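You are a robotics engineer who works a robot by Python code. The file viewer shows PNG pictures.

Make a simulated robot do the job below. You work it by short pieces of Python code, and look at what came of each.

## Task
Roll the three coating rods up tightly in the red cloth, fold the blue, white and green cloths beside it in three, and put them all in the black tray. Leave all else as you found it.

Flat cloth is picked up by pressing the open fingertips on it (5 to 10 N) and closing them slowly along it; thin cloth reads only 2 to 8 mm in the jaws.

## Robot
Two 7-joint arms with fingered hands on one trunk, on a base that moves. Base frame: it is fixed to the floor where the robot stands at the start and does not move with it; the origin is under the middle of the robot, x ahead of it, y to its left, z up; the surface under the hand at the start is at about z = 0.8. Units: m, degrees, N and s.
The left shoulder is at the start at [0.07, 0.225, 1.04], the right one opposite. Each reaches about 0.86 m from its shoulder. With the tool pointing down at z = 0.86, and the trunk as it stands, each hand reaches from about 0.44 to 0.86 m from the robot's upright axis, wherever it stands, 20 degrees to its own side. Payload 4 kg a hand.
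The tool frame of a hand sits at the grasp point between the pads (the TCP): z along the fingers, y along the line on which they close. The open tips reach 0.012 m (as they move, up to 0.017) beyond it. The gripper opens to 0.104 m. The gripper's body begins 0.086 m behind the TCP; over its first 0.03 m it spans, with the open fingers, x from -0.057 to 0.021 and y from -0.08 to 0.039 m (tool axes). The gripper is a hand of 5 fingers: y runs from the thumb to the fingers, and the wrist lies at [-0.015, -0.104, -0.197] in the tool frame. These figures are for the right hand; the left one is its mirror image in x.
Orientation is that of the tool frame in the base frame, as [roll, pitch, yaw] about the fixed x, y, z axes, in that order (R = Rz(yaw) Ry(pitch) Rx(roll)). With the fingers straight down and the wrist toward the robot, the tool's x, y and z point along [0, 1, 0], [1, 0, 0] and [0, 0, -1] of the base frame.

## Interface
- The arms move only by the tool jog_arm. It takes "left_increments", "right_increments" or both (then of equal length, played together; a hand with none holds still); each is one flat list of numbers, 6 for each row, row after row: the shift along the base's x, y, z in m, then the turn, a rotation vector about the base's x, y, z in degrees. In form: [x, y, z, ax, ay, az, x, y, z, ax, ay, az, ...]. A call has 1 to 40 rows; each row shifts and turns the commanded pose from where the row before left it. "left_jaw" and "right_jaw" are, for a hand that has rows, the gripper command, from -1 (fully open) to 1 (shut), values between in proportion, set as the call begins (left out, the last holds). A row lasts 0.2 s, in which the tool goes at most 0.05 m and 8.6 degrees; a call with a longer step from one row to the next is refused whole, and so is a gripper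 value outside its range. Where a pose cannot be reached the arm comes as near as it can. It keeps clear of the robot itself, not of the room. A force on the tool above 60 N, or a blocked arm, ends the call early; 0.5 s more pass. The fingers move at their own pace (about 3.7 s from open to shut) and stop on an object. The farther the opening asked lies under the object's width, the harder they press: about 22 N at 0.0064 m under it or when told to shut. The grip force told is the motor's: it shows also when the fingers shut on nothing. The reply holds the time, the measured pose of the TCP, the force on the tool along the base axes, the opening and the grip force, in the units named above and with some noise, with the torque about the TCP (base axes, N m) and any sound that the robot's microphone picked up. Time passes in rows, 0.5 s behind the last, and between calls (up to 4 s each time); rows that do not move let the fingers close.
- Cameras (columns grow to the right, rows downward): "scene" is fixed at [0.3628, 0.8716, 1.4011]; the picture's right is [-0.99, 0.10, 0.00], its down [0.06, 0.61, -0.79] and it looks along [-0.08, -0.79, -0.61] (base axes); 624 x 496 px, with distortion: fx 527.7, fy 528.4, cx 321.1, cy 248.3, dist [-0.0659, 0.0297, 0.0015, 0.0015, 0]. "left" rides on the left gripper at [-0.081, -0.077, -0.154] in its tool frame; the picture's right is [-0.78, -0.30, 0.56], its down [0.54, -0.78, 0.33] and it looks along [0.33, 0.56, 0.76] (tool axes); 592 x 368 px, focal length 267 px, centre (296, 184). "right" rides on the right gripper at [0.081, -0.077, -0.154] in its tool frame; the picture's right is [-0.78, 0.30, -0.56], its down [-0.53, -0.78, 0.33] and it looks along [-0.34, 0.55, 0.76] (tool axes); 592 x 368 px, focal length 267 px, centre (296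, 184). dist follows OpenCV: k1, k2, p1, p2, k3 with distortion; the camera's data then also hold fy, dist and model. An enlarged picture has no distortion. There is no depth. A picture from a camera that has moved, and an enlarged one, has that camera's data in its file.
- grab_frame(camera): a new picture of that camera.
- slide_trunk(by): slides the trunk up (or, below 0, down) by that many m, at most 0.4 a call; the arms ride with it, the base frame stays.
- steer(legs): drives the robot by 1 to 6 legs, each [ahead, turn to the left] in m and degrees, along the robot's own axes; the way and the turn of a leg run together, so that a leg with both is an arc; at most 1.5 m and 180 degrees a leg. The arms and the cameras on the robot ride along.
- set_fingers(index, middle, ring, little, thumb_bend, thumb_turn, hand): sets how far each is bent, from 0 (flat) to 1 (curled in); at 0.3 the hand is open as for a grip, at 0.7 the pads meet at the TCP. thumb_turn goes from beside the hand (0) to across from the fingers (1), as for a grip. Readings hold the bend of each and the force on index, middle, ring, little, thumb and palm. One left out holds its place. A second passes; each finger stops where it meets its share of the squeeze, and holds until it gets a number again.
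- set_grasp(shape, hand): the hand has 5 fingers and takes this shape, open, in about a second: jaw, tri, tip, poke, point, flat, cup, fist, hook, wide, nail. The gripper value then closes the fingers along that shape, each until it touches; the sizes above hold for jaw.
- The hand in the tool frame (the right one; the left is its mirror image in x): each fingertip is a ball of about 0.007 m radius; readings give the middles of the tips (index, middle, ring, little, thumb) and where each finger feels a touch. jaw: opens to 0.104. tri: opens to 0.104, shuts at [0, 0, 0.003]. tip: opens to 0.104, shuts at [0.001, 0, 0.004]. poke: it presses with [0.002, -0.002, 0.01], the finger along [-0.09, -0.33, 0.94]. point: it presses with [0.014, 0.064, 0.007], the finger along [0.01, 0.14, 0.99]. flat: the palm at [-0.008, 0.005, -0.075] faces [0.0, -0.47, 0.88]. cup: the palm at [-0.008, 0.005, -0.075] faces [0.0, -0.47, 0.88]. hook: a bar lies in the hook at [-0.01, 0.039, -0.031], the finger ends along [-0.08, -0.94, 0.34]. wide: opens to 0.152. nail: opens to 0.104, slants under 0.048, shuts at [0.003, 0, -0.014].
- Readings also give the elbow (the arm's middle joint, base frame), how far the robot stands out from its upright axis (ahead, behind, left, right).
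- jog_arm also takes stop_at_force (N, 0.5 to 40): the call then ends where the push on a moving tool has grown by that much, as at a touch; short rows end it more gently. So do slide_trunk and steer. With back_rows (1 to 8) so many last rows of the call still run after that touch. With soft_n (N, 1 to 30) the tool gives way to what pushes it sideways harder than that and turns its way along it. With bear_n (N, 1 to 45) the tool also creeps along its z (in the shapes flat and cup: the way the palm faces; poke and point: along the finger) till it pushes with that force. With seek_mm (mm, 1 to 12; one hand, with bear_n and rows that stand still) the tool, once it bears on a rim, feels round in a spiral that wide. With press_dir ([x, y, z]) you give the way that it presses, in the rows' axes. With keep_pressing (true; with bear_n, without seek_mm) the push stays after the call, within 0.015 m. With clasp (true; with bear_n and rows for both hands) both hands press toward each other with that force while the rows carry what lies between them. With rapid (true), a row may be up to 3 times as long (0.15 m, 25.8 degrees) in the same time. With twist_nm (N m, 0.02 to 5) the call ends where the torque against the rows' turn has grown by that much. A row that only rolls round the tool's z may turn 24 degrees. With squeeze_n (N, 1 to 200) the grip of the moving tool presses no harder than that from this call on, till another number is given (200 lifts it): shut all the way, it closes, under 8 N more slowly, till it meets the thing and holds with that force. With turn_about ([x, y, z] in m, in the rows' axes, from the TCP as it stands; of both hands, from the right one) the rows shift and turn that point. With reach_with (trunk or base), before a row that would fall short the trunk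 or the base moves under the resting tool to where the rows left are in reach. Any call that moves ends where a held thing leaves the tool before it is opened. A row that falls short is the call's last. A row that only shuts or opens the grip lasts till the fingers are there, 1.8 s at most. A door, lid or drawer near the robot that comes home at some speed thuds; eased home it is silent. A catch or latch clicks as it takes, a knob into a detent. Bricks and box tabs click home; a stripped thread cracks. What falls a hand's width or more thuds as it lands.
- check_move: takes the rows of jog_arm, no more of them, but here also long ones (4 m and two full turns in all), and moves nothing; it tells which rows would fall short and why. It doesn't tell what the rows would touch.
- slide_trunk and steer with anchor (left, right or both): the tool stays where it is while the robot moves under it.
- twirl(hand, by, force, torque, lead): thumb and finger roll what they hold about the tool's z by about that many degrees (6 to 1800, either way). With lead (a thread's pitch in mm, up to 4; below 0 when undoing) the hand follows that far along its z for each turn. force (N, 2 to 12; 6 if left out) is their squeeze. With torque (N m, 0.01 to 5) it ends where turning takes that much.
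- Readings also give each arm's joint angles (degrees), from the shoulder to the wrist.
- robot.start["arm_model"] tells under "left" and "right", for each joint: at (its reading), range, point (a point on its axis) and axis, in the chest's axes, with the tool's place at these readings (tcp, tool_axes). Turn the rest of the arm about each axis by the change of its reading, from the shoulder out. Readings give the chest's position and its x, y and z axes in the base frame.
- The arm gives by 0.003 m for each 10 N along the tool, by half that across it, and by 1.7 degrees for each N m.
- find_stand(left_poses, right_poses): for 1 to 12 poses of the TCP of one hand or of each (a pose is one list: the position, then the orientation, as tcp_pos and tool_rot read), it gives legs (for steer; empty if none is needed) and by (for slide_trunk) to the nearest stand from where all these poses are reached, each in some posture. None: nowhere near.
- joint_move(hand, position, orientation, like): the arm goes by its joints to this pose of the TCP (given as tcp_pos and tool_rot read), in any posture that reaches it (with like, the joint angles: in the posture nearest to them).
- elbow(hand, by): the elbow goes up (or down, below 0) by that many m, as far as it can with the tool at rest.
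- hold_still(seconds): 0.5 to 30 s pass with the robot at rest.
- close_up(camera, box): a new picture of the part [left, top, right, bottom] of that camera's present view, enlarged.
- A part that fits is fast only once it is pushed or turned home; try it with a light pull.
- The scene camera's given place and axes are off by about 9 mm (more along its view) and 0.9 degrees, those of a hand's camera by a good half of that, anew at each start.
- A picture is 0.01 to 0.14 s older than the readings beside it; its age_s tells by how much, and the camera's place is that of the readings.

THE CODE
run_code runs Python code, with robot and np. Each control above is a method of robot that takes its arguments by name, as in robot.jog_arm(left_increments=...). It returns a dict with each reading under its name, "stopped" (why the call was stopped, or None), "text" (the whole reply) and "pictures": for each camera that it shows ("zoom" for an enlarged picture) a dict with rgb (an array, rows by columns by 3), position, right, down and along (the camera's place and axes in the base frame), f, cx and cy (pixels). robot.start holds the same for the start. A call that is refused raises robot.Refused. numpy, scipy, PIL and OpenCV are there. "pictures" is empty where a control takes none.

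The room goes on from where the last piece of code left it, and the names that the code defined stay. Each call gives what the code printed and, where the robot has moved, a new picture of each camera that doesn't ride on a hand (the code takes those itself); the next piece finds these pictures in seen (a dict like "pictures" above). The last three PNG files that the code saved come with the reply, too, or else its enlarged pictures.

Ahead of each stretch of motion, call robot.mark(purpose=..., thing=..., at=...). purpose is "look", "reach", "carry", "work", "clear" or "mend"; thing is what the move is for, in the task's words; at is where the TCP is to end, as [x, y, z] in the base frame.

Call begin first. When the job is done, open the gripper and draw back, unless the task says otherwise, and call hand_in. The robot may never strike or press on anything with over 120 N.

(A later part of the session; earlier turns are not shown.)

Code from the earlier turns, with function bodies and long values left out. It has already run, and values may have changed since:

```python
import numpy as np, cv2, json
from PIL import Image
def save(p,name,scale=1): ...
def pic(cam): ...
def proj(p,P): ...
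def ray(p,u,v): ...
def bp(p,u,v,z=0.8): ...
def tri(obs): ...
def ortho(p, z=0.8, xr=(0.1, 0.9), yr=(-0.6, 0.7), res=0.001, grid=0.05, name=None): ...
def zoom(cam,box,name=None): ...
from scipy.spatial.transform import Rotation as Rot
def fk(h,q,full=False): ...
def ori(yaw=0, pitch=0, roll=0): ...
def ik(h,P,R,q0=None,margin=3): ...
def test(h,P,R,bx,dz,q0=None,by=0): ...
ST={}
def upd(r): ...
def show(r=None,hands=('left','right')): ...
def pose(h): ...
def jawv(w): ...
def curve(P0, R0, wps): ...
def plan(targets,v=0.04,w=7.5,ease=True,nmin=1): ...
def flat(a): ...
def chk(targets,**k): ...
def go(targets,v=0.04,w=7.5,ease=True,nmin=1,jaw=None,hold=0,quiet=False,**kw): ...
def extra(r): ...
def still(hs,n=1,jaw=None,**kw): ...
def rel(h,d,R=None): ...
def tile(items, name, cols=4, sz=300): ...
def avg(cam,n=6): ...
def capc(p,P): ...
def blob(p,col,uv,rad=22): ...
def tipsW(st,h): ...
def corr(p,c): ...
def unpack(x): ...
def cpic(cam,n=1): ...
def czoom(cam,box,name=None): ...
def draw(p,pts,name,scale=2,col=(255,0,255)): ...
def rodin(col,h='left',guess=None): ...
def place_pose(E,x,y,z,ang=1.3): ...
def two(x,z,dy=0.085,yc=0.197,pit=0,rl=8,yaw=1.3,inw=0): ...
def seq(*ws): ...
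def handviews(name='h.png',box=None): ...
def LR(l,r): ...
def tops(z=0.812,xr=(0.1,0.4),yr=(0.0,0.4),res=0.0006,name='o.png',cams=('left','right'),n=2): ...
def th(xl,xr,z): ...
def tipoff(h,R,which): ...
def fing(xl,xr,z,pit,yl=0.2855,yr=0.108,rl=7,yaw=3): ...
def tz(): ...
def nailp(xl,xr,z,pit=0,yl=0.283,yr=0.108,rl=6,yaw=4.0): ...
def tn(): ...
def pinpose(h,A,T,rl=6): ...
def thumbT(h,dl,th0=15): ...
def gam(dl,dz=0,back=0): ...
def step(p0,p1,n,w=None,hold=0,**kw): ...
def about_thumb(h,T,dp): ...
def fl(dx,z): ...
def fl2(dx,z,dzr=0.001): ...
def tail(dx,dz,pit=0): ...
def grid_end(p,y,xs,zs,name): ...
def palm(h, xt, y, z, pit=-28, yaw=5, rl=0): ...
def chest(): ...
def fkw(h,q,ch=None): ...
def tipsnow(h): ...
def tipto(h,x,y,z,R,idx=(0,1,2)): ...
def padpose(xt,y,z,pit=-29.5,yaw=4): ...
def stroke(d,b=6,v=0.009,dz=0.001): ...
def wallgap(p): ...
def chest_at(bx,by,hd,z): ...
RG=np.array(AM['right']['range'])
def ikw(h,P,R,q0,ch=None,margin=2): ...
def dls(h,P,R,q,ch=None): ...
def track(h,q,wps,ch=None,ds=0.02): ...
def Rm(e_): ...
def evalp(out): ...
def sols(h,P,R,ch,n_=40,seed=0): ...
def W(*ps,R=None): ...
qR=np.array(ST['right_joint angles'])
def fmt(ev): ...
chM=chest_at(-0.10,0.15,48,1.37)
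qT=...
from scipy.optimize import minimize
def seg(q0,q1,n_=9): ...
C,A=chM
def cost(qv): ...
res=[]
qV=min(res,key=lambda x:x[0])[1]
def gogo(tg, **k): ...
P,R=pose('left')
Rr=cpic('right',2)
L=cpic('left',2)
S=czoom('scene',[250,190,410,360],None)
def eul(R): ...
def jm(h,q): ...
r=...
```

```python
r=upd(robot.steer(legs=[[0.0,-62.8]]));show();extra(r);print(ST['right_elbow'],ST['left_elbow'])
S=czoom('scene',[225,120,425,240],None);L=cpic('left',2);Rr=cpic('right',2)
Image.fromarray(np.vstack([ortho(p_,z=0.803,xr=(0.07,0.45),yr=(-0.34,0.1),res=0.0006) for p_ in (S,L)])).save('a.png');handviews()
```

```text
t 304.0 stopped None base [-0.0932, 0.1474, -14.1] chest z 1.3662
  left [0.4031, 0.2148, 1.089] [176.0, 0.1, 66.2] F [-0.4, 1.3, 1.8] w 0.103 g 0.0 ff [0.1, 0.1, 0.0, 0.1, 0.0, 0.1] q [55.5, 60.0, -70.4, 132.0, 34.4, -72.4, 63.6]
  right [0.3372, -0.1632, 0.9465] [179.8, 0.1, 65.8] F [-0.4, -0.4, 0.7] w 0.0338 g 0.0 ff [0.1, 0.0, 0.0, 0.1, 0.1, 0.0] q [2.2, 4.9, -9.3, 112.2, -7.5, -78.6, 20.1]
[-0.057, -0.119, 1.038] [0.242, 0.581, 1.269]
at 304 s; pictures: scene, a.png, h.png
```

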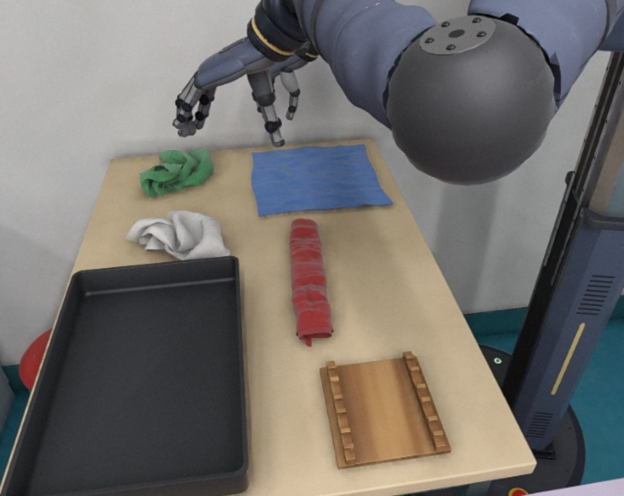

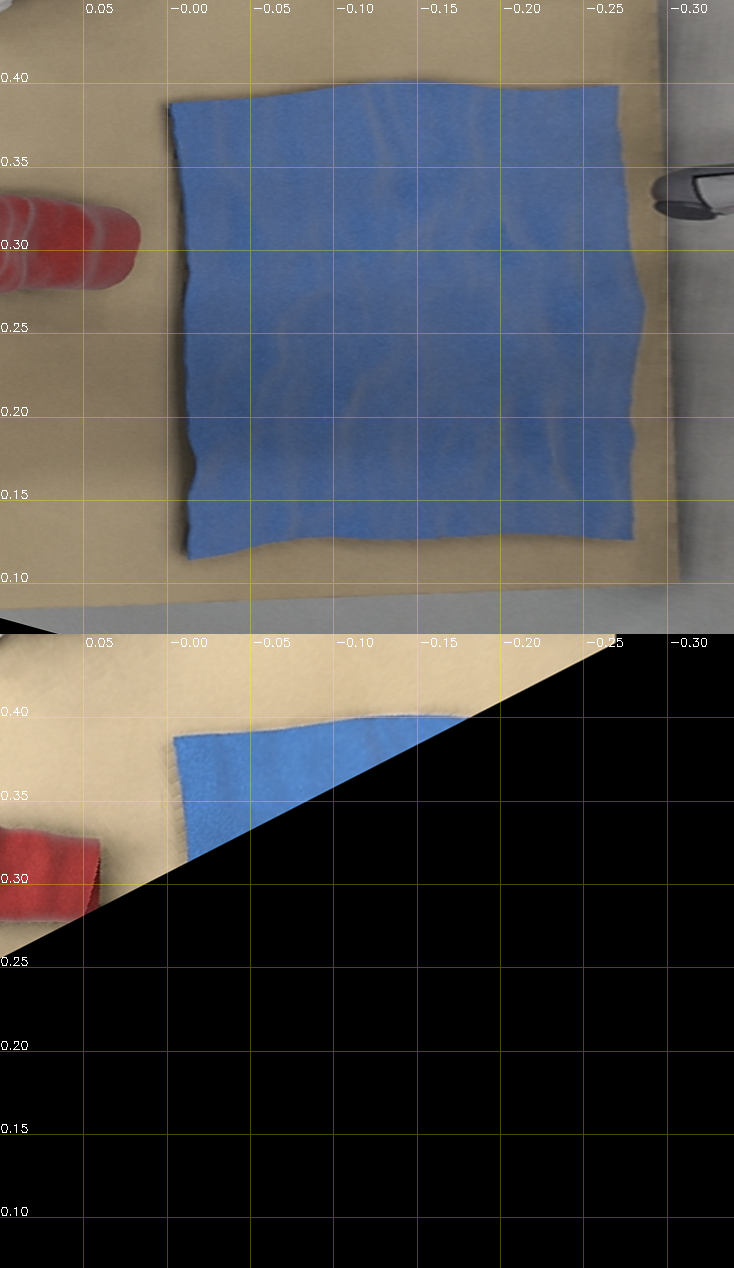

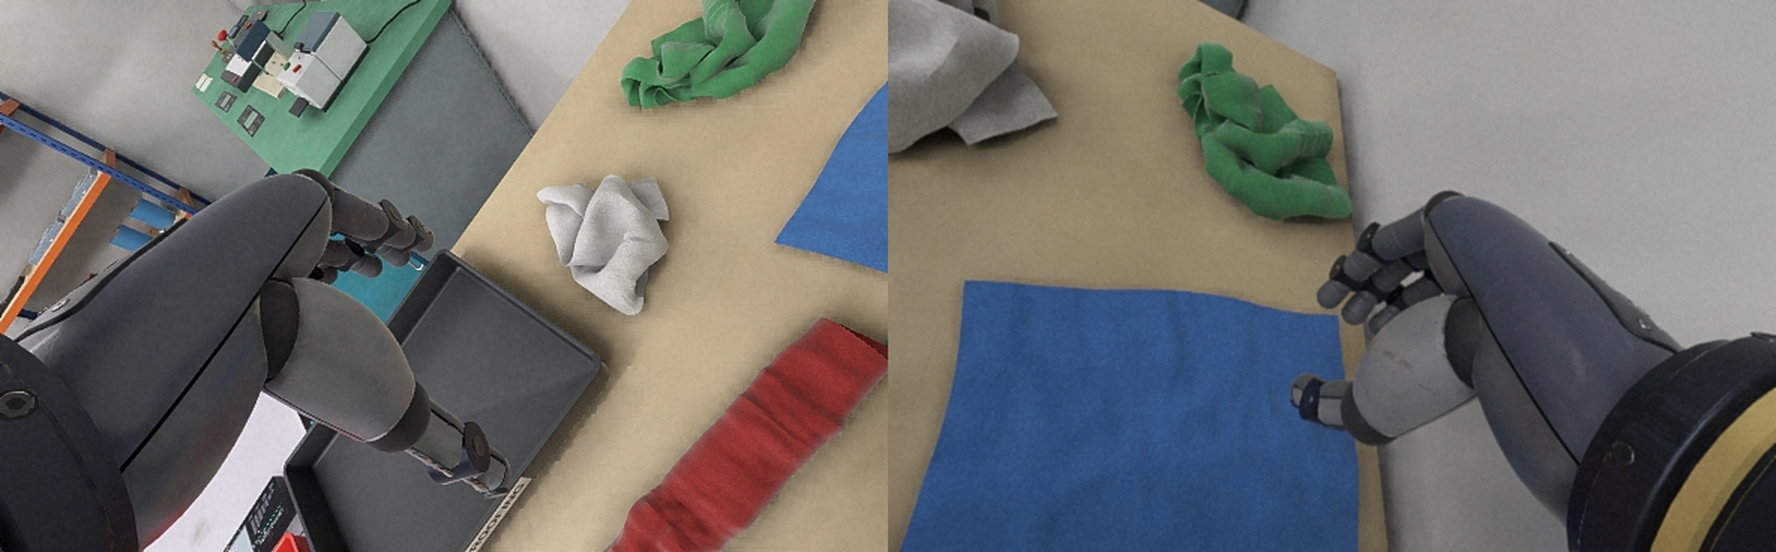

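```python
def safe(tg,**k):
    ok=True
    for h,w in tg.items():
        R0=pose(h)[1];ws=[]
        for P,R in w:
            R0=R0 if R is None else R;ws.append((np.array(P,float),R0))
        o=track(h,ST[h+'_joint angles'],ws);ev=evalp(o);print(h,fmt(ev),o[-1][0].round(0))
        if ev['wall']<0.015 or ev['er']>0.003: ok=False
    rr=chk(tg,**k);return ok and 'every row is in reach' in rr['text']
def pair(l,r,yaw=-25,pit=-1): return LR((np.array(l,float),ori(yaw,pit,0)),(np.array(r,float),ori(yaw,pit,0)))
import io,contextlib
_chk=chk
def chk(tg,**k):
    with contextlib.redirect_stdout(io.StringIO()): rr=_chk(tg,**k)
    print(rr['text'].split('\nleft fingertips')[0].split('\nright fingertips')[0][:600]);return rr
tg=seq(pair((0.375,0.03,0.92),(0.36,-0.2,0.90)),pair((0.3635,-0.043,0.845),(0.3715,-0.215,0.845)),pair((0.3635,-0.043,0.820),(0.3715,-0.215,0.820)))
if safe(tg,v=[0.04,0.025,0.012]):
    robot.mark(purpose='reach',thing='blue cloth',at=[0.3635,-0.043,0.815])
    r=gogo(tg,v=[0.04,0.025,0.012],jaw={'left':jawv(0.03),'right':jawv(0.03)},squeeze_n=15)
    print(tipsW(ST,'left').round(3).tolist(),tipsW(ST,'right').round(3).tolist(),ST['right_elbow'])
    handviews();czoom('scene',[215,100,385,235],'a.png')
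```

```text
left er 0.000 mg 13 j4 wall 0.278 ez 1.11 ey 0.31..0.57 [ 40.   5. -87.  72.   4. -60.  77.]
right er 0.000 mg 28 j2 wall 0.079 ez 1.04 ey -0.14..-0.12 [  6.   7.  -7.  84.  -5. -53.  21.]
every row is in reach
t 307.2 stopped None base [-0.0932, 0.1474, -14.1] chest z 1.366
  left [0.3637, -0.0432, 0.8203] [178.9, 0.1, 65.1] F [-0.5, 0.1, 1.7] w 0.0277 g 0.0 ff [0.0, 0.1, 0.0, 0.1, 0.0, 0.0] q [40.1, 5.3, -86.7, 71.6, 3.8, -59.8, 76.6]
  right [0.3719, -0.2153, 0.8202] [179.1, -0.2, 65.3] F [0.3, 0.2, 1.4] w 0.0313 g 0.0 ff [0.0, 0.1, 0.0, 0.0, 0.0, 0.1] q [6.8, 11.9, -12.5, 83.5, -3.2, -53.0, 27.2]
[[0.382, -0.059, 0.816], [0.389, -0.042, 0.817], [0.396, -0.029, 0.821], [0.404, -0.014, 0.833], [0.343, -0.034, 0.817]] [[0.394, -0.219, 0.817], [0.387, -0.235, 0.817], [0.382, -0.249, 0.821], [0.377, -0.265, 0.832], [0.351, -0.206, 0.816]] [-0.041, -0.163, 1.047]
at 307 s; pictures: scene, h.png, a.png
```

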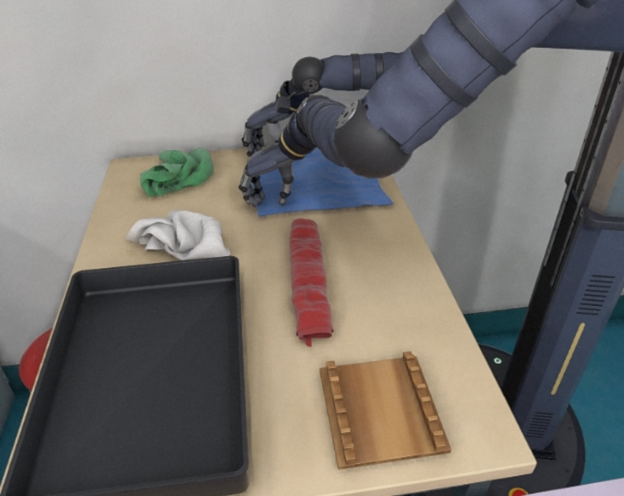

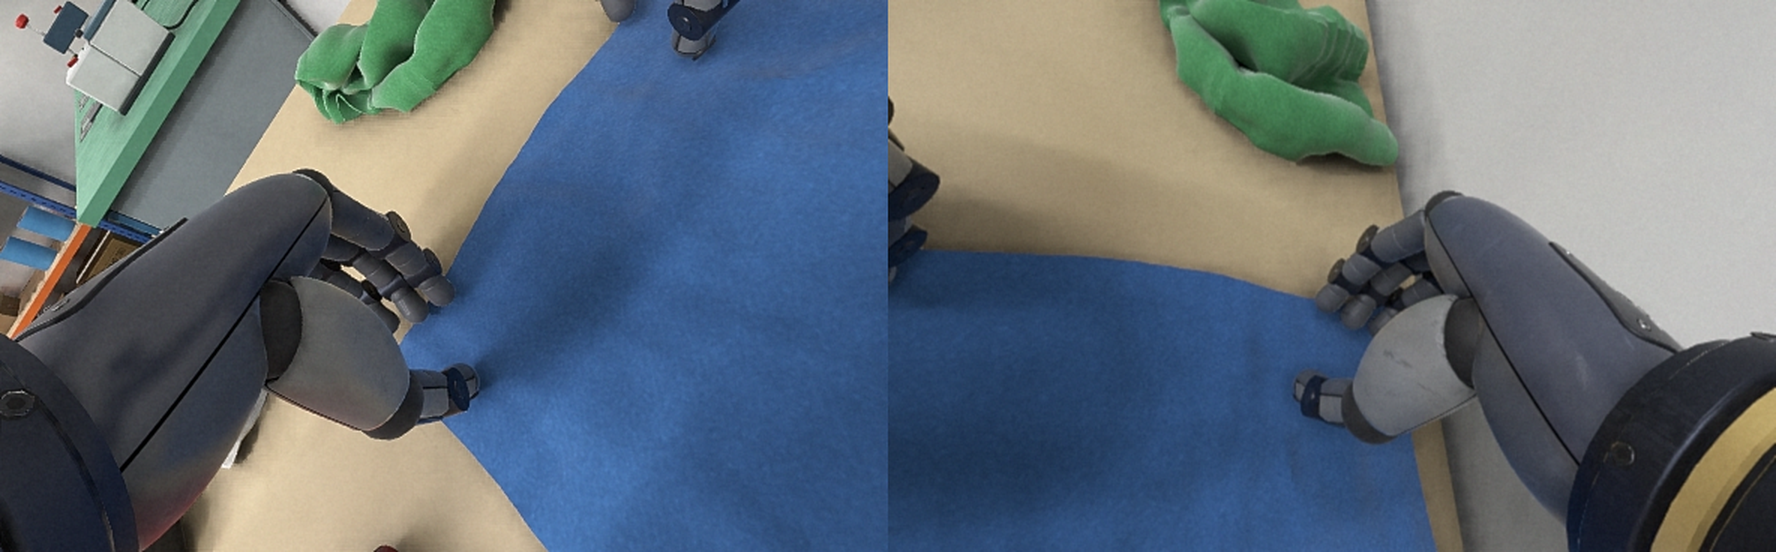

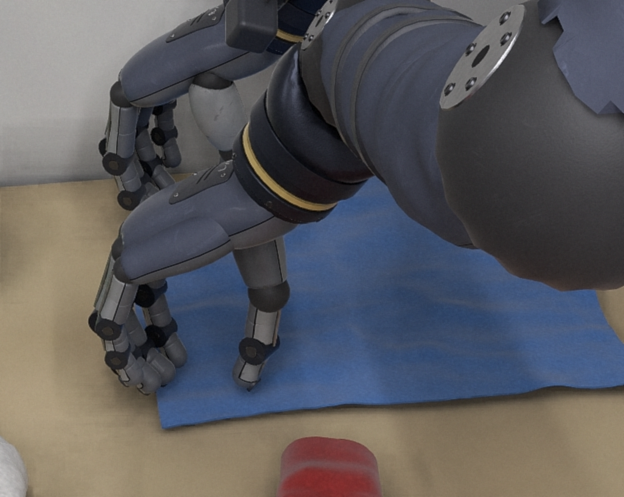

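```python
def pinch(hs,b=7,sq=15,n1=4,n2=7):
    still(hs,n1,bear_n=b,press_dir=[0,0,-1])
    for h in hs: print(h,tipsW(ST,h)[[0,1,2,4],2].round(4))
    r=still(hs,n2,jaw={h:1 for h in hs},bear_n=b,squeeze_n=sq,press_dir=[0,0,-1])
    for h in hs: print(h,tipsW(ST,h)[[0,1,2,4]].round(3).tolist())
    return r
r=go(seq(pair((0.3625,-0.043,0.8135),(0.3695,-0.215,0.8135))),v=0.007)
pinch(['left','right'])
robot.mark(purpose='work',thing='blue cloth',at=[0.385,-0.04,0.845])
r=gogo(seq(pair((0.366,-0.043,0.828),(0.373,-0.215,0.828)),pair((0.385,-0.040,0.846),(0.392,-0.212,0.846))),v=0.012)
handviews();czoom('scene',[205,100,375,235],'a.png');
```

```text
t 308.0 stopped None base [-0.0932, 0.1474, -14.1] chest z 1.3661
  left [0.3619, -0.0432, 0.8146] [178.9, 0.1, 65.1] F [0.5, 0.1, 3.8] w 0.0277 g 0.1 ff [0.0, 0.0, 0.0, 0.1, 0.0, 0.1] q [39.6, 4.9, -86.8, 70.6, 3.1, -59.0, 76.9]
  right [0.3694, -0.2142, 0.8132] [179.0, 0.3, 64.9] F [0.0, -1.5, 0.8] w 0.0313 g 0.1 ff [0.1, 0.0, 0.0, 0.0, 0.0, 0.1] q [6.5, 11.3, -12.5, 82.6, -4.8, -52.0, 28.1]
t 309.3 stopped None base [-0.0932, 0.1474, -14.1] chest z 1.366
  left [0.3616, -0.0438, 0.8139] [178.9, 0.2, 65.0] F [0.9, 0.9, 6.7] w 0.0319 g 0.2 ff [0.1, 0.0, 0.0, 0.0, 0.0, 0.0] q [39.5, 4.7, -86.7, 70.1, 3.1, -58.6, 76.8]
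  right [0.3698, -0.214, 0.8131] [179.0, 0.2, 64.9] F [-1.5, -1.4, 7.3] w 0.0301 g 0.0 ff [0.1, 0.1, 0.0, 0.0, 0.0, 0.0] q [6.7, 11.3, -12.5, 82.2, -4.6, -51.9, 28.0]
left [0.8099 0.8111 0.8145 0.8106]
right [0.8099 0.8097 0.8137 0.8098]
t 312.6 stopped None base [-0.0932, 0.1474, -14.1] chest z 1.366
  left [0.3609, -0.0442, 0.8141] [179.0, -0.2, 64.9] F [-0.1, -0.6, 6.8] w 0.0 g 14.7 ff [0.1, 0.0, 0.0, 0.0, 0.0, 0.0] q [39.6, 4.5, -86.8, 70.0, 3.2, -59.0, 76.5]
  right [0.3695, -0.2133, 0.8126] [178.8, 0.2, 64.9] F [-1.2, 0.2, 6.9] w 0.0 g 14.7 ff [0.0, 0.0, 0.1, 0.0, 0.1, 0.0] q [6.6, 11.2, -12.5, 82.2, -4.8, -51.6, 28.1]
left [[0.361, -0.051, 0.81], [0.365, -0.034, 0.81], [0.372, -0.019, 0.814], [0.36, -0.043, 0.811]]
right [[0.374, -0.209, 0.808], [0.364, -0.222, 0.809], [0.358, -0.238, 0.813], [0.365, -0.213, 0.809]]
t 314.1 stopped None base [-0.0932, 0.1474, -14.1] chest z 1.3662
  left [0.3869, -0.0391, 0.8422] [179.0, -0.1, 64.9] F [-1.2, -0.3, 0.6] w 0.0 g 3.2 ff [0.1, 0.0, 0.1, 0.1, 0.0, 0.1] q [42.4, 6.8, -84.6, 73.3, 7.1, -60.4, 72.9]
  right [0.3915, -0.2133, 0.8423] [179.1, 0.0, 64.9] F [-0.4, 0.4, -0.9] w 0.0 g 3.4 ff [0.0, 0.0, 0.0, 0.1, 0.0, 0.0] q [10.7, 13.5, -15.9, 83.8, -2.4, -56.9, 30.4]
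at 316 s; pictures: scene, h.png, a.png
```

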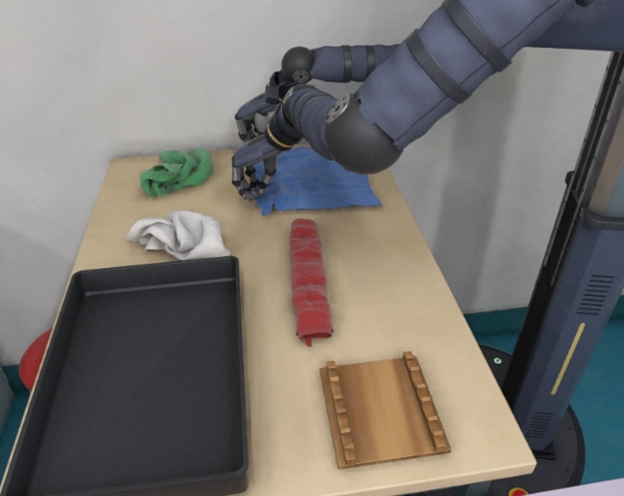

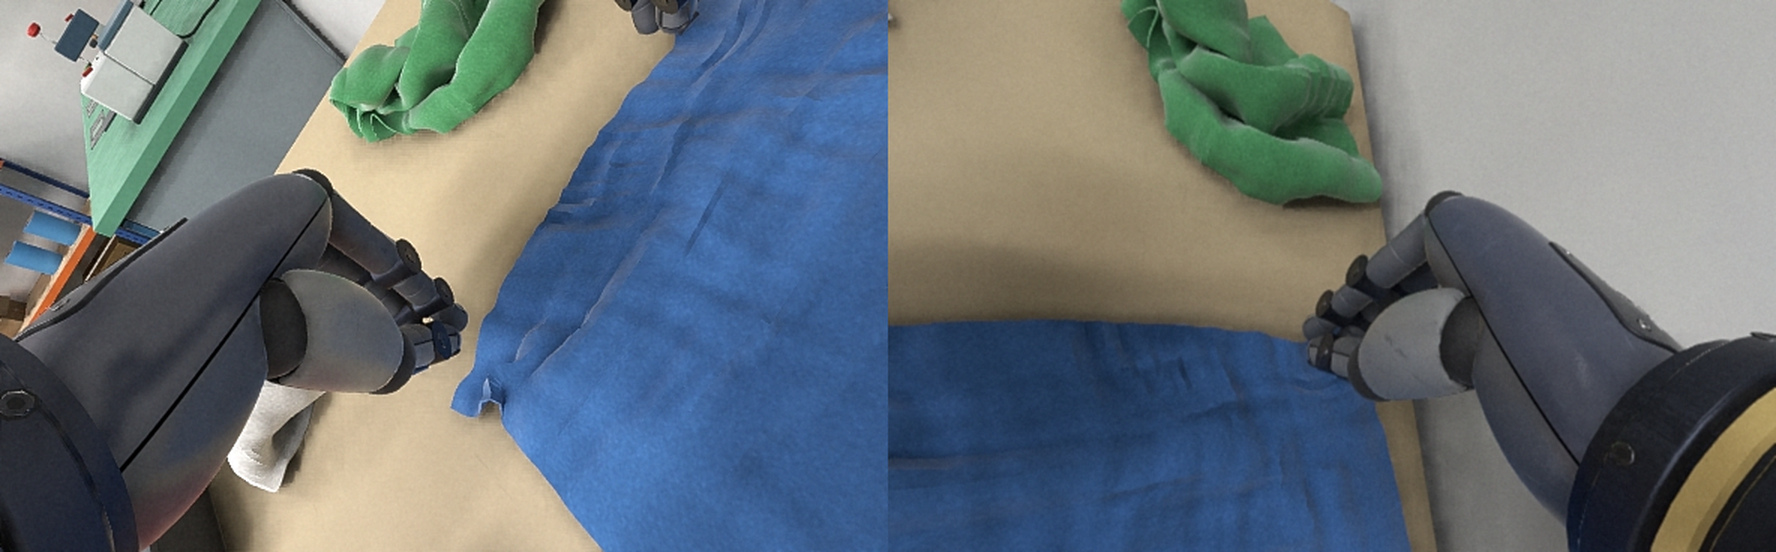

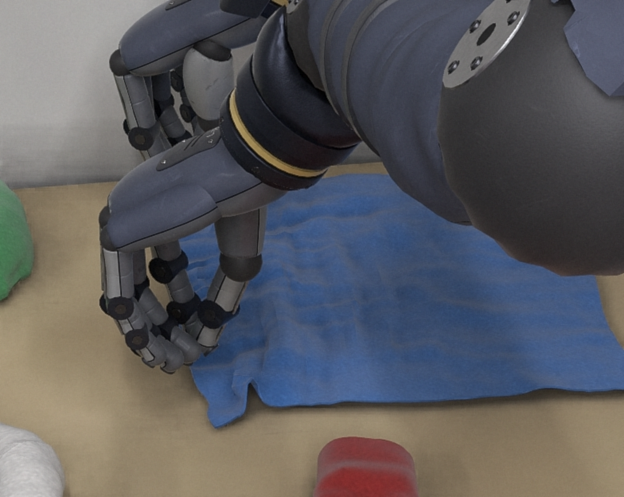

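```python
print(ST['left_fingertips'],ST['left_bend'],ST['right_fingertips'],ST['right_bend']);print(r['text'][-600:])
czoom('left',[250,150,420,300],'a.png');czoom('scene',[235,170,305,225],'b.png')
S=czoom('scene',[225,120,425,240],None);L=cpic('left',2);Rr=cpic('right',2)
Image.fromarray(np.vstack([ortho(p_,z=0.803,xr=(0.28,0.45),yr=(-0.32,0.04),res=0.0004) for p_ in (L,Rr)])).save('c.png')
```

```text
[[-0.0054, 0.0059, 0.004], [0.0116, 0.002, 0.0028], [0.0281, 0.0037, 0.0], [0.0427, 0.0047, -0.0117], [0.0005, -0.0018, 0.0019]] [0.7, 0.72, 0.71, 0.71, 0.7, 1.0] [[0.0058, 0.0052, 0.0057], [-0.0105, 0.0026, 0.0032], [-0.0274, 0.0036, -0.0004], [-0.0431, 0.0059, -0.0123], [-0.0013, -0.0045, 0.0032]] [0.69, 0.71, 0.71, 0.71, 0.7, 1.0]
6, 0.0032], [-0.0274, 0.0036, -0.0004], [-0.0431, 0.0059, -0.0123], [-0.0013, -0.0045, 0.0032]]
right_joint angles: [10.7, 13.5, -15.9, 83.8, -2.4, -56.9, 30.4]
right_elbow: [-0.022, -0.175, 1.053]
left joints allow a turn about the tool's z of: [50.0, -50.0]
right joints allow a turn about the tool's z of: [60.0, -120.0]
trunk travel left (down, up): [-0.861, 0.079]
robot x, y, heading: [-0.0932, 0.1474, -14.1]
stands out: [0.6, 0.27, 0.31, 0.36]
chest position: [-0.0954, 0.1482, 1.3662]
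chest axes: [[0.9705, -0.2412, -0.0001], [0.2412, 0.9705, 0.0002], [0.0001, -0.0002, 1.0]]
stops so far: 1
at 320 s; pictures: a.png, b.png, c.png
```

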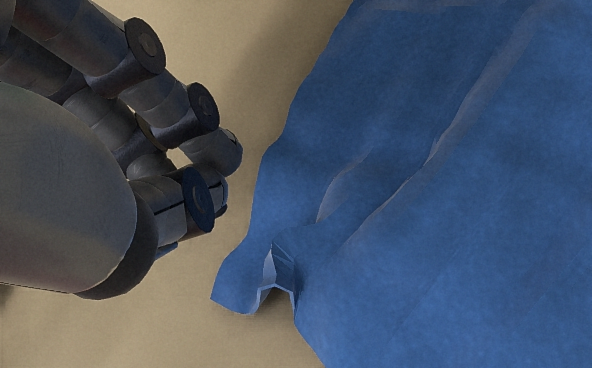

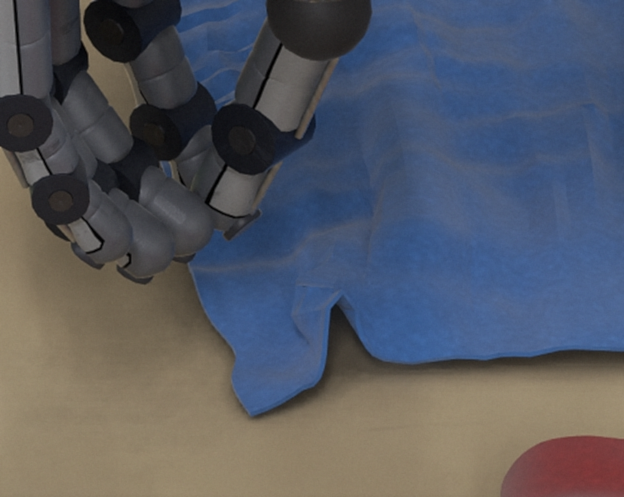

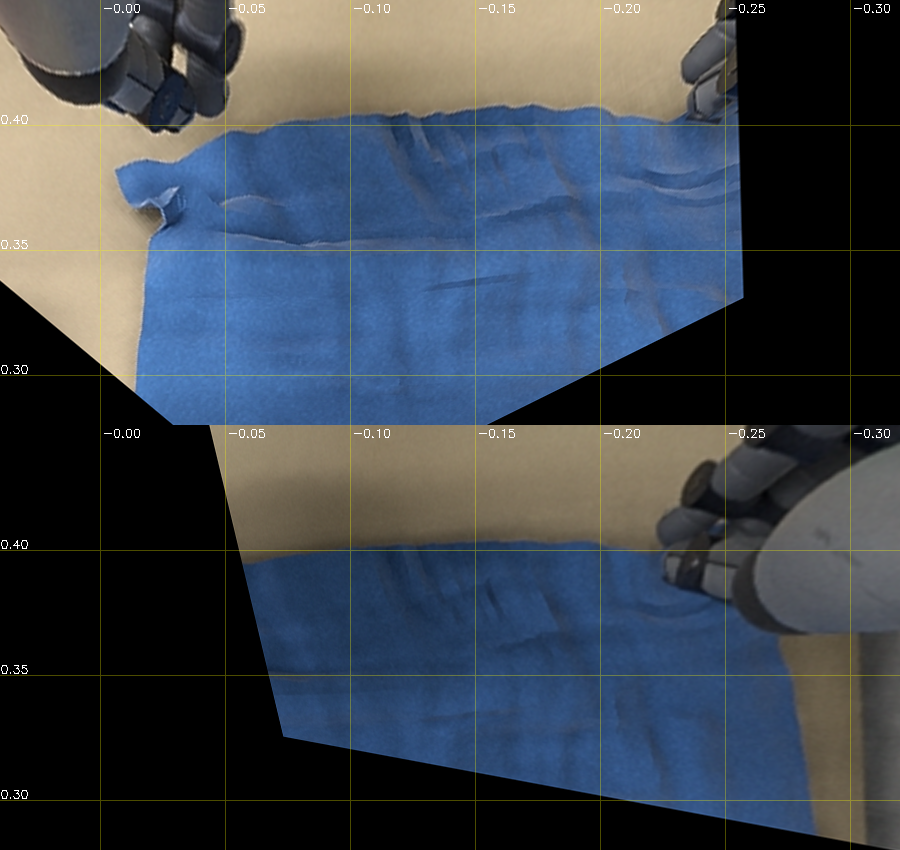

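```python
S=czoom('scene',[225,120,425,240],None)
ortho(S,z=0.803,xr=(0.07,0.45),yr=(-0.34,0.06),res=0.0005,name='a.png');
```

```text
at 322 s; pictures: a.png
```

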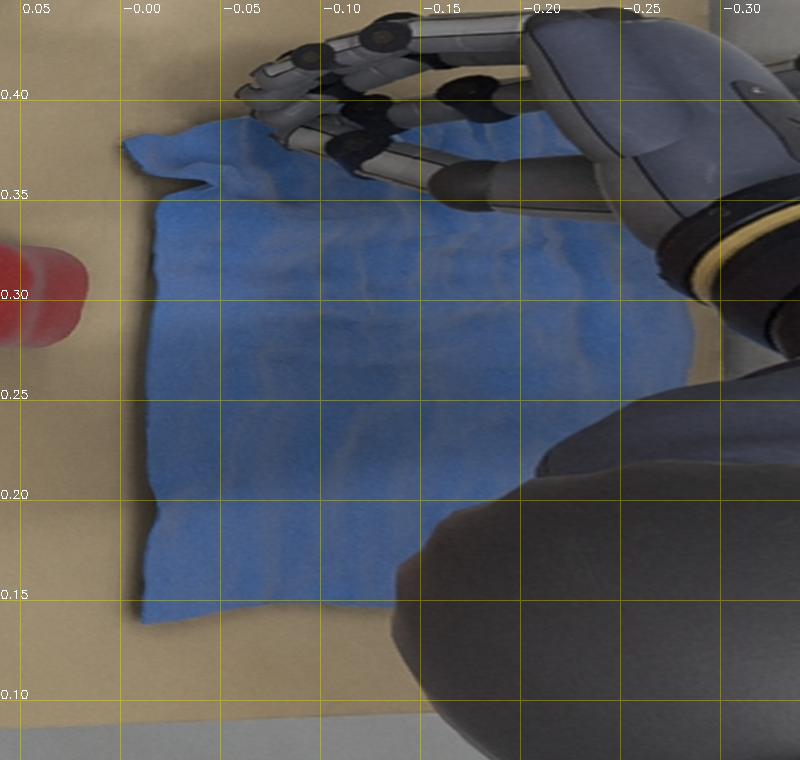

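```python
def pair(l,r,yaw=-13,pit=-1,rl=2,rr=0): return LR((np.array(l,float),ori(yaw,pit,-rl)),(np.array(r,float),ori(yaw,pit,rr)))
tg=seq(pair((0.345,-0.04,0.845),(0.35,-0.226,0.845),yaw=-17),pair((0.325,-0.04,0.835),(0.331,-0.231,0.835)))
if safe(tg,v=0.012):
    robot.mark(purpose='mend',thing='blue cloth',at=[0.325,-0.04,0.814])
    r=gogo(tg,v=0.01,jaw={'left':jawv(0.06),'right':jawv(0.06)},hold=4)
    print(tipsW(ST,'left').round(3).tolist(),tipsW(ST,'right').round(3).tolist(),ST['right_elbow'])
    handviews();czoom('scene',[215,100,385,235],'a.png')
```

```text
left er 0.000 mg 27 j2 wall 0.269 ez 1.10 ey 0.31..0.32 [ 35.   4. -84.  79.  -2. -73.  87.]
right er 0.000 mg 39 j2 wall 0.041 ez 1.05 ey -0.22..-0.19 [  2.  25. -16.  92.  12. -51.  19.]
every row is in reach
t 326.8 stopped None base [-0.0932, 0.1474, -14.1] chest z 1.366
  left [0.3247, -0.0398, 0.8353] [178.9, 2.2, 77.0] F [0.6, -1.0, 1.4] w 0.061 g 0.0 ff [0.0, 0.0, 0.0, 0.0, 0.0, 0.0] q [35.3, 4.6, -84.6, 79.0, -2.4, -73.0, 87.3]
  right [0.331, -0.2311, 0.8345] [179.0, 0.1, 76.7] F [0.5, -0.2, 0.2] w 0.0587 g 0.1 ff [0.0, 0.0, 0.1, 0.0, 0.0, 0.0] q [1.7, 24.6, -16.3, 92.2, 12.0, -50.6, 19.6]
[[0.359, -0.054, 0.832], [0.363, -0.037, 0.832], [0.368, -0.021, 0.835], [0.373, -0.007, 0.847], [0.288, -0.032, 0.832]] [[0.368, -0.234, 0.831], [0.364, -0.25, 0.831], [0.362, -0.266, 0.836], [0.36, -0.281, 0.848], [0.294, -0.222, 0.831]] [-0.086, -0.222, 1.064]
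at 327 s; pictures: scene, h.png, a.png
```

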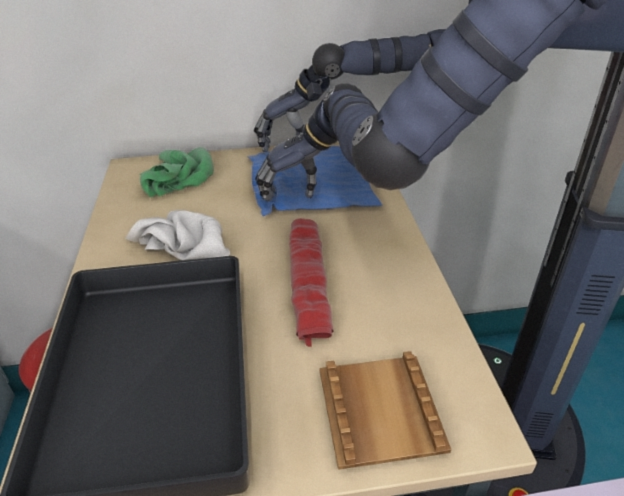

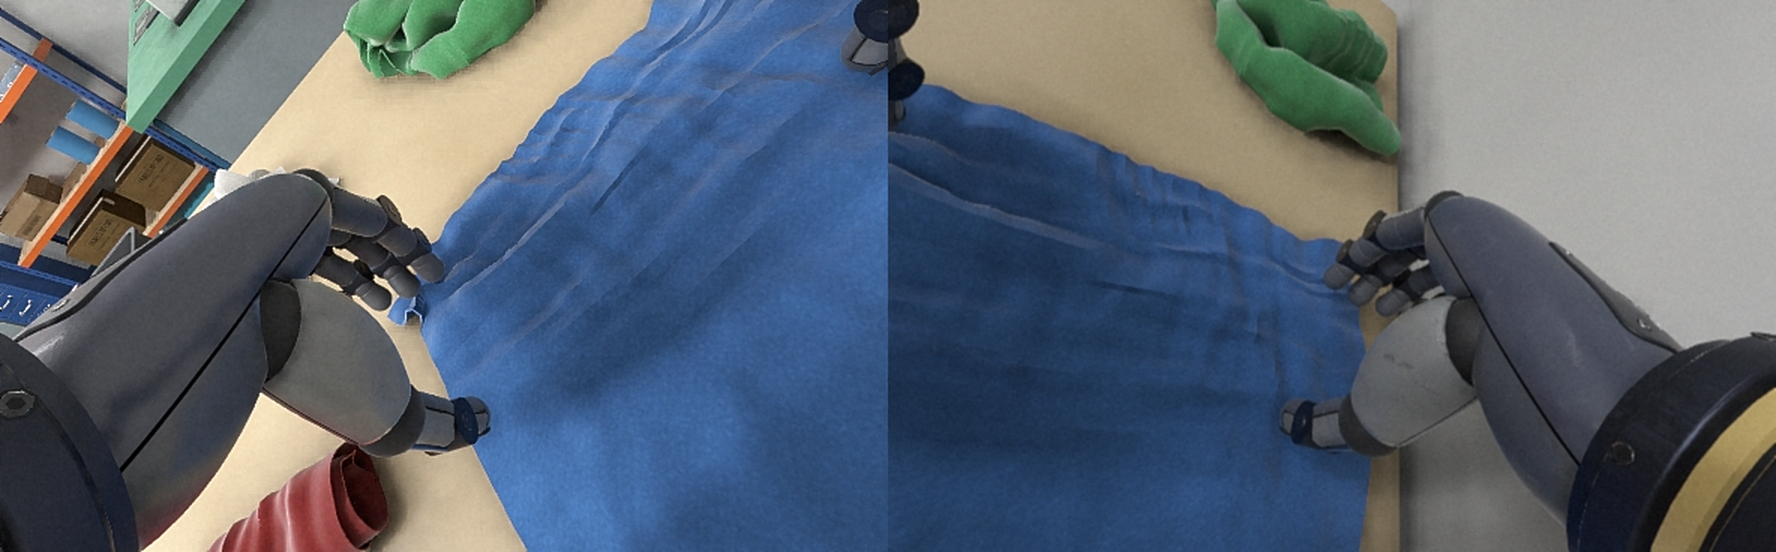

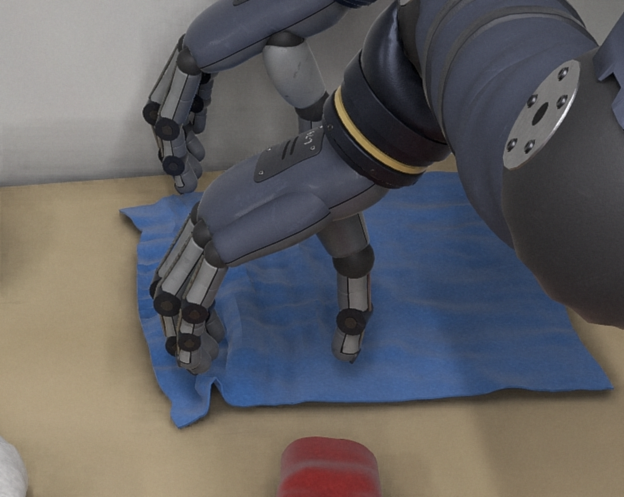

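```python
r=upd(robot.elbow(hand='right',by=-0.025));show(hands=['right']);print(ST['right_elbow'])
r=go(seq(pair((0.324,-0.041,0.8135),(0.331,-0.231,0.8130))),v=0.009)
hs=['left','right']
still(hs,4,bear_n=7,press_dir=[0,0,-1])
for h in hs: print(h,tipsW(ST,h)[[0,1,2,4],2].round(4))
rows=[-0.0027,0,0,0,0,0]*11+[0]*12
r=upd(robot.jog_arm(left_increments=rows,right_increments=rows,left_jaw=1,right_jaw=1,bear_n=7,squeeze_n=15,press_dir=[0,0,-1]));show();extra(r)
for h in hs: print(h,ST[h+'_fingertips'])
handviews();czoom('scene',[225,120,405,235],'a.png');czoom('left',[230,130,430,320],'b.png');
```

```text
t 327.7 stopped None base [-0.0932, 0.1474, -14.1] chest z 1.3661
  right [0.331, -0.2307, 0.8343] [179.0, 0.1, 76.8] F [0.9, -0.9, -0.2] w 0.0589 g 0.1 ff [0.1, 0.1, 0.1, 0.0, 0.0, 0.1] q [-0.5, 12.4, -2.8, 92.2, 10.4, -53.1, 3.1]
[-0.082, -0.159, 1.043]
t 329.0 stopped None base [-0.0932, 0.1474, -14.1] chest z 1.3661
  left [0.3233, -0.0418, 0.8146] [178.9, 2.2, 77.0] F [1.1, 0.7, 3.7] w 0.061 g 0.1 ff [0.0, 0.0, 0.0, 0.0, 0.1, 0.0] q [34.0, 3.1, -85.0, 74.4, -4.0, -69.7, 88.4]
  right [0.3312, -0.231, 0.8136] [179.0, 0.1, 77.2] F [0.7, -0.7, 1.8] w 0.0589 g 0.0 ff [0.1, 0.0, 0.0, 0.0, 0.0, 0.0] q [-0.1, 12.3, -3.5, 88.0, 10.7, -49.2, 2.4]
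t 329.9 stopped None base [-0.0932, 0.1474, -14.1] chest z 1.3663
  left [0.3234, -0.042, 0.8145] [178.8, 2.3, 76.9] F [1.0, 1.5, 8.5] w 0.0601 g 0.0 ff [0.0, 0.1, 0.0, 0.0, 0.0, 0.0] q [34.0, 3.0, -85.0, 74.0, -4.1, -69.5, 88.4]
  right [0.3315, -0.2309, 0.8128] [179.0, 0.1, 77.2] F [0.4, -1.2, 5.9] w 0.0589 g 0.1 ff [0.0, 0.0, 0.1, 0.0, 0.1, 0.0] q [0.2, 12.3, -3.5, 87.5, 10.7, -49.1, 2.3]
left [0.8112 0.8111 0.8138 0.8105]
right [0.8095 0.8097 0.8143 0.8093]
t 333.0 stopped None base [-0.0932, 0.1474, -14.1] chest z 1.3661
  left [0.2939, -0.0424, 0.8149] [178.6, 2.3, 76.8] F [1.6, -0.6, 7.0] w 0.0 g 15.3 ff [0.0, 0.0, 0.0, 0.1, 0.0, 0.0] q [31.5, 2.9, -85.9, 77.3, -6.9, -72.7, 89.8]
  right [0.3027, -0.2297, 0.8128] [178.7, 0.0, 77.2] F [2.4, 0.1, 7.8] w 0.0 g 15.0 ff [0.0, 0.1, 0.1, 0.1, 0.1, 0.0] q [-5.0, 13.4, -2.6, 92.4, 11.6, -48.6, 2.5]
left [[-0.007, 0.0048, 0.0042], [0.0101, 0.0044, 0.004], [0.0274, -0.0003, 0.0004], [0.0421, 0.0022, -0.0117], [0.0001, -0.0104, 0.0038]]
right [[0.0044, 0.0037, 0.0038], [-0.0113, 0.0002, 0.0037], [-0.0272, 0.0, -0.0006], [-0.0431, 0.0018, -0.0126], [-0.0004, -0.0092, 0.0037]]
at 333 s; pictures: scene, h.png, a.png, b.png
```

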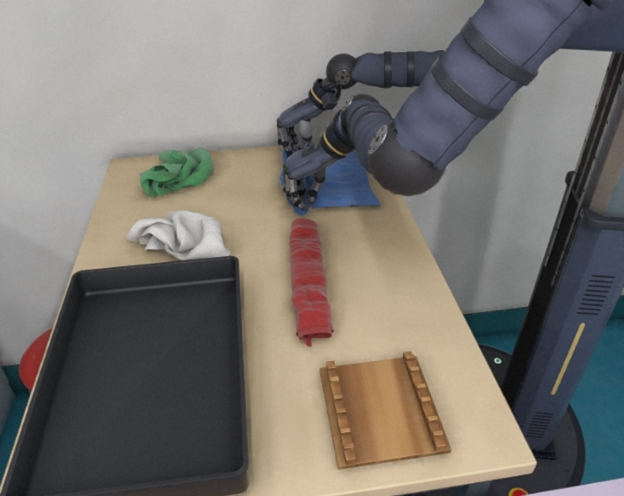

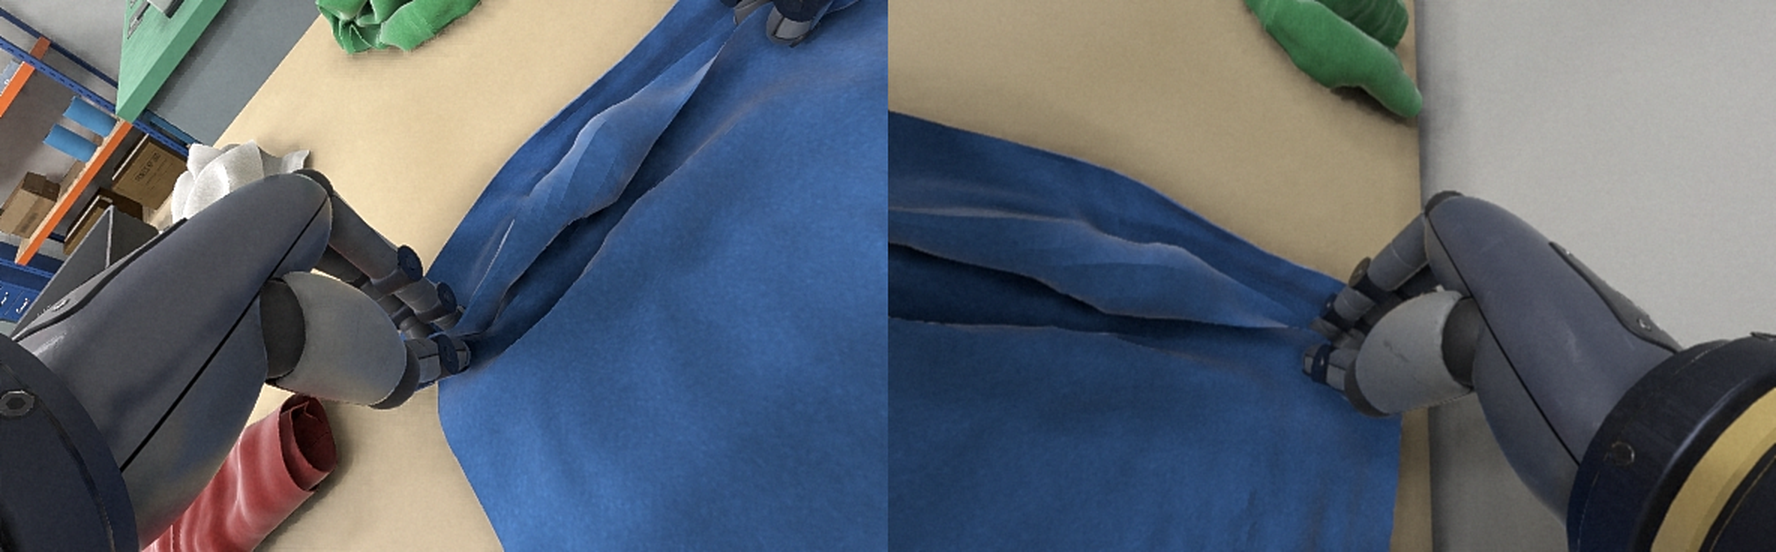

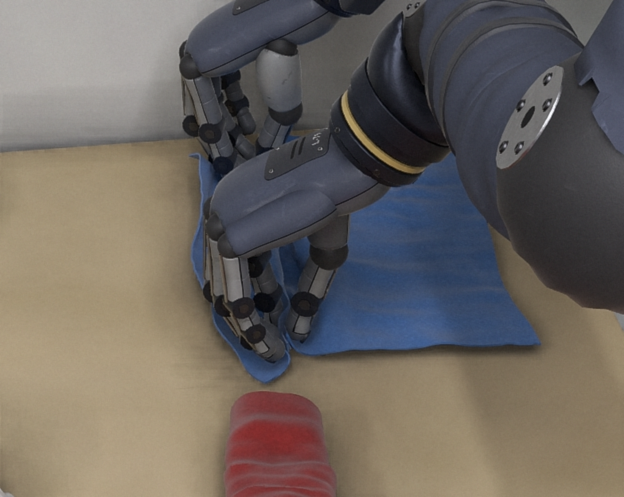

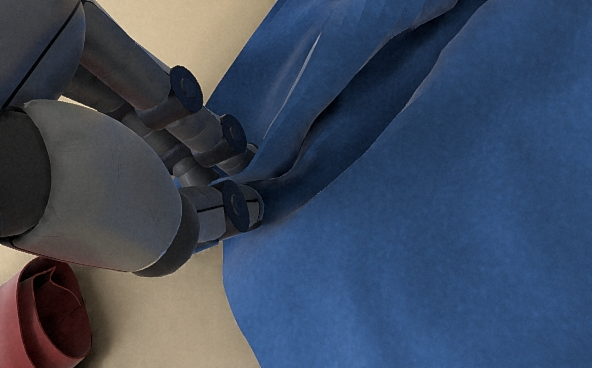

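```python
def zp(x,z,pit=-1,sp=0.0): 
    return pair((x,-0.0424+0.04*(x-0.294)+sp,z),(x+0.009,-0.2297+0.04*(x-0.294)-sp*0.3,z-0.001),pit=pit)
tg=seq(zp(0.288,0.842),zp(0.258,0.868,-4,0.002),zp(0.218,0.863,-9,0.004),zp(0.192,0.838,-14,0.004))
if safe(tg,v=0.012):
    robot.mark(purpose='work',thing='blue cloth',at=[0.187,-0.043,0.83])
    r=gogo({h:w[:2] for h,w in tg.items()},v=0.012)
    handviews('h1.png');czoom('scene',[245,120,425,235],'a.png')
    if min(ST['left_grasp_force'],ST['right_grasp_force'])>8:
        r=gogo({h:w[2:] for h,w in tg.items()},v=0.012);print(ST['right_elbow'])
        handviews();czoom('scene',[245,120,425,235],'b.png')
```

```text
left er 0.000 mg 23 j2 wall 0.267 ez 1.06 ey 0.30..0.31 [ 23.   0. -98.  85. -27. -89. 101.]
right er 0.000 mg 32 j4 wall 0.044 ez 1.05 ey -0.16..-0.15 [-29.  17.   4. 108.  16. -28.   1.]
every row is in reach
t 335.1 stopped None base [-0.0931, 0.1474, -14.1] chest z 1.3666
  left [0.2575, -0.0415, 0.8643] [176.6, 1.8, 77.4] F [1.3, -1.7, 0.2] w 0.0 g 14.6 ff [0.0, 0.0, 0.0, 0.1, 0.1, 0.1] q [30.5, 3.8, -87.3, 89.9, -9.7, -85.2, 90.1]
  right [0.2653, -0.2329, 0.8637] [176.3, -0.3, 77.2] F [0.9, 2.4, -1.2] w 0.0 g 15.1 ff [0.0, 0.0, 0.0, 0.0, 0.1, 0.0] q [-13.5, 16.2, 0.9, 107.5, 13.8, -52.8, 3.7]
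t 337.6 stopped None base [-0.0932, 0.1474, -14.1] chest z 1.3664
  left [0.192, -0.0422, 0.8383] [165.9, 1.9, 76.9] F [0.0, -2.4, 0.3] w 0.0 g 15.4 ff [0.1, 0.0, 0.1, 0.1, 0.0, 0.1] q [23.0, 0.4, -97.9, 85.7, -28.1, -89.1, 101.2]
  right [0.2011, -0.2353, 0.8363] [165.9, 0.0, 76.8] F [-0.2, 3.5, 1.2] w 0.0 g 14.8 ff [0.0, 0.0, 0.1, 0.0, 0.0, 0.0] q [-29.7, 16.3, 4.0, 108.0, 15.3, -27.7, 1.5]
[-0.24, -0.145, 1.082]
at 338 s; pictures: scene, a.png, h.png, b.png
```

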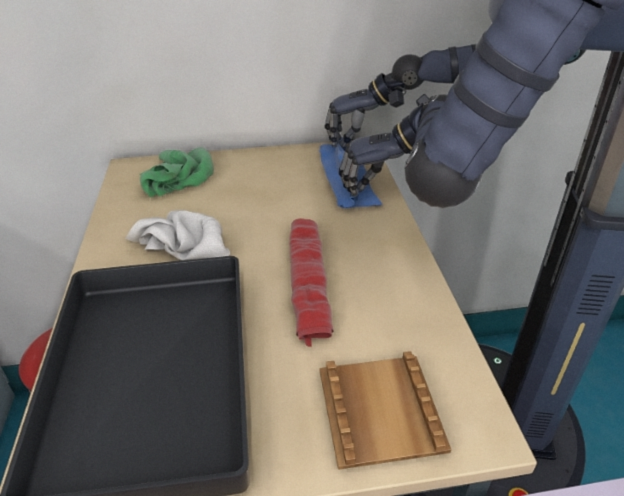

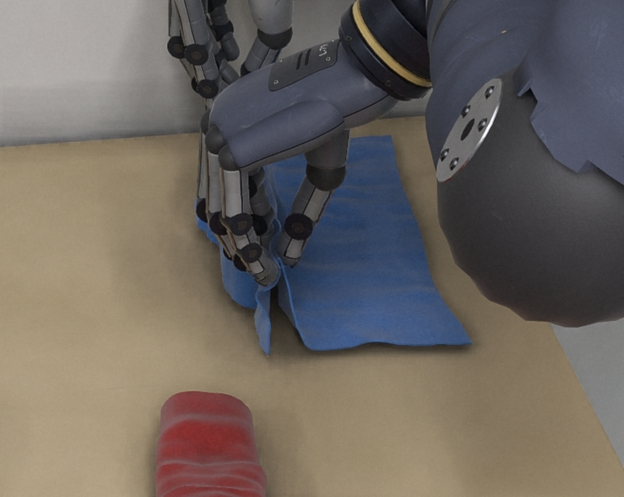

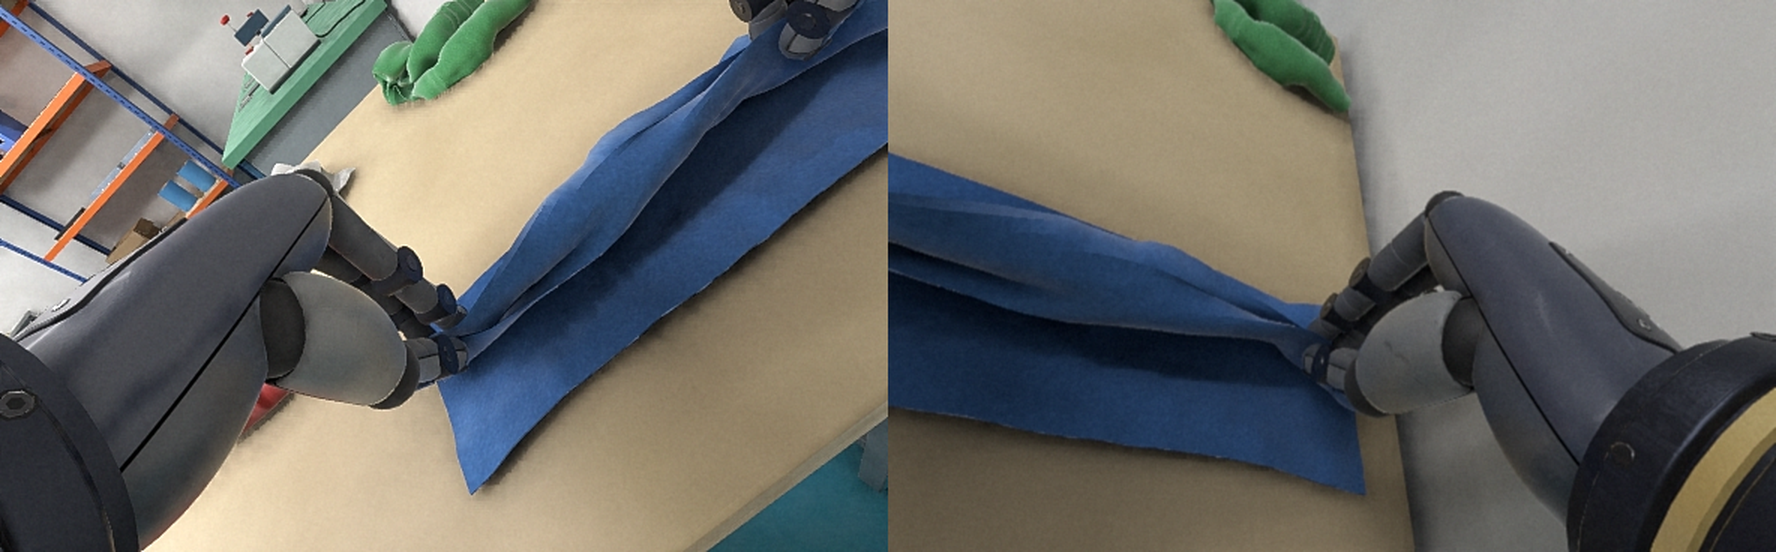

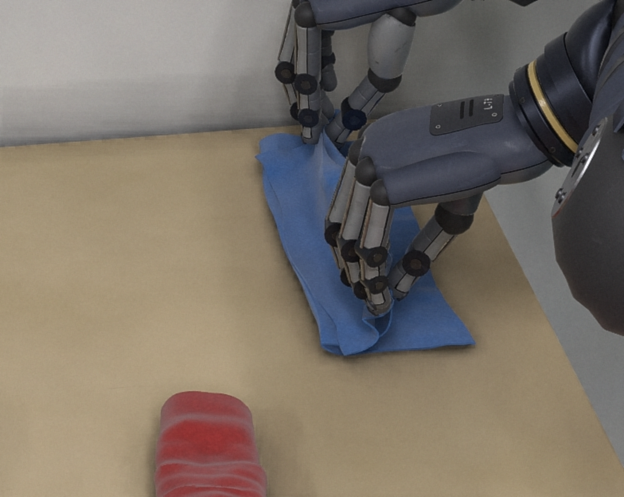

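```python
S=czoom('scene',[300,125,420,225],None);L=cpic('left',2);Rr=cpic('right',2)
Image.fromarray(np.vstack([ortho(p_,z=0.804,xr=(0.10,0.28),yr=(-0.32,0.03),res=0.0005) for p_ in (S,L,Rr)])).save('a.png');czoom('scene',[325,175,390,220],'b.png');
```

```text
at 338 s; pictures: a.png, b.png
```

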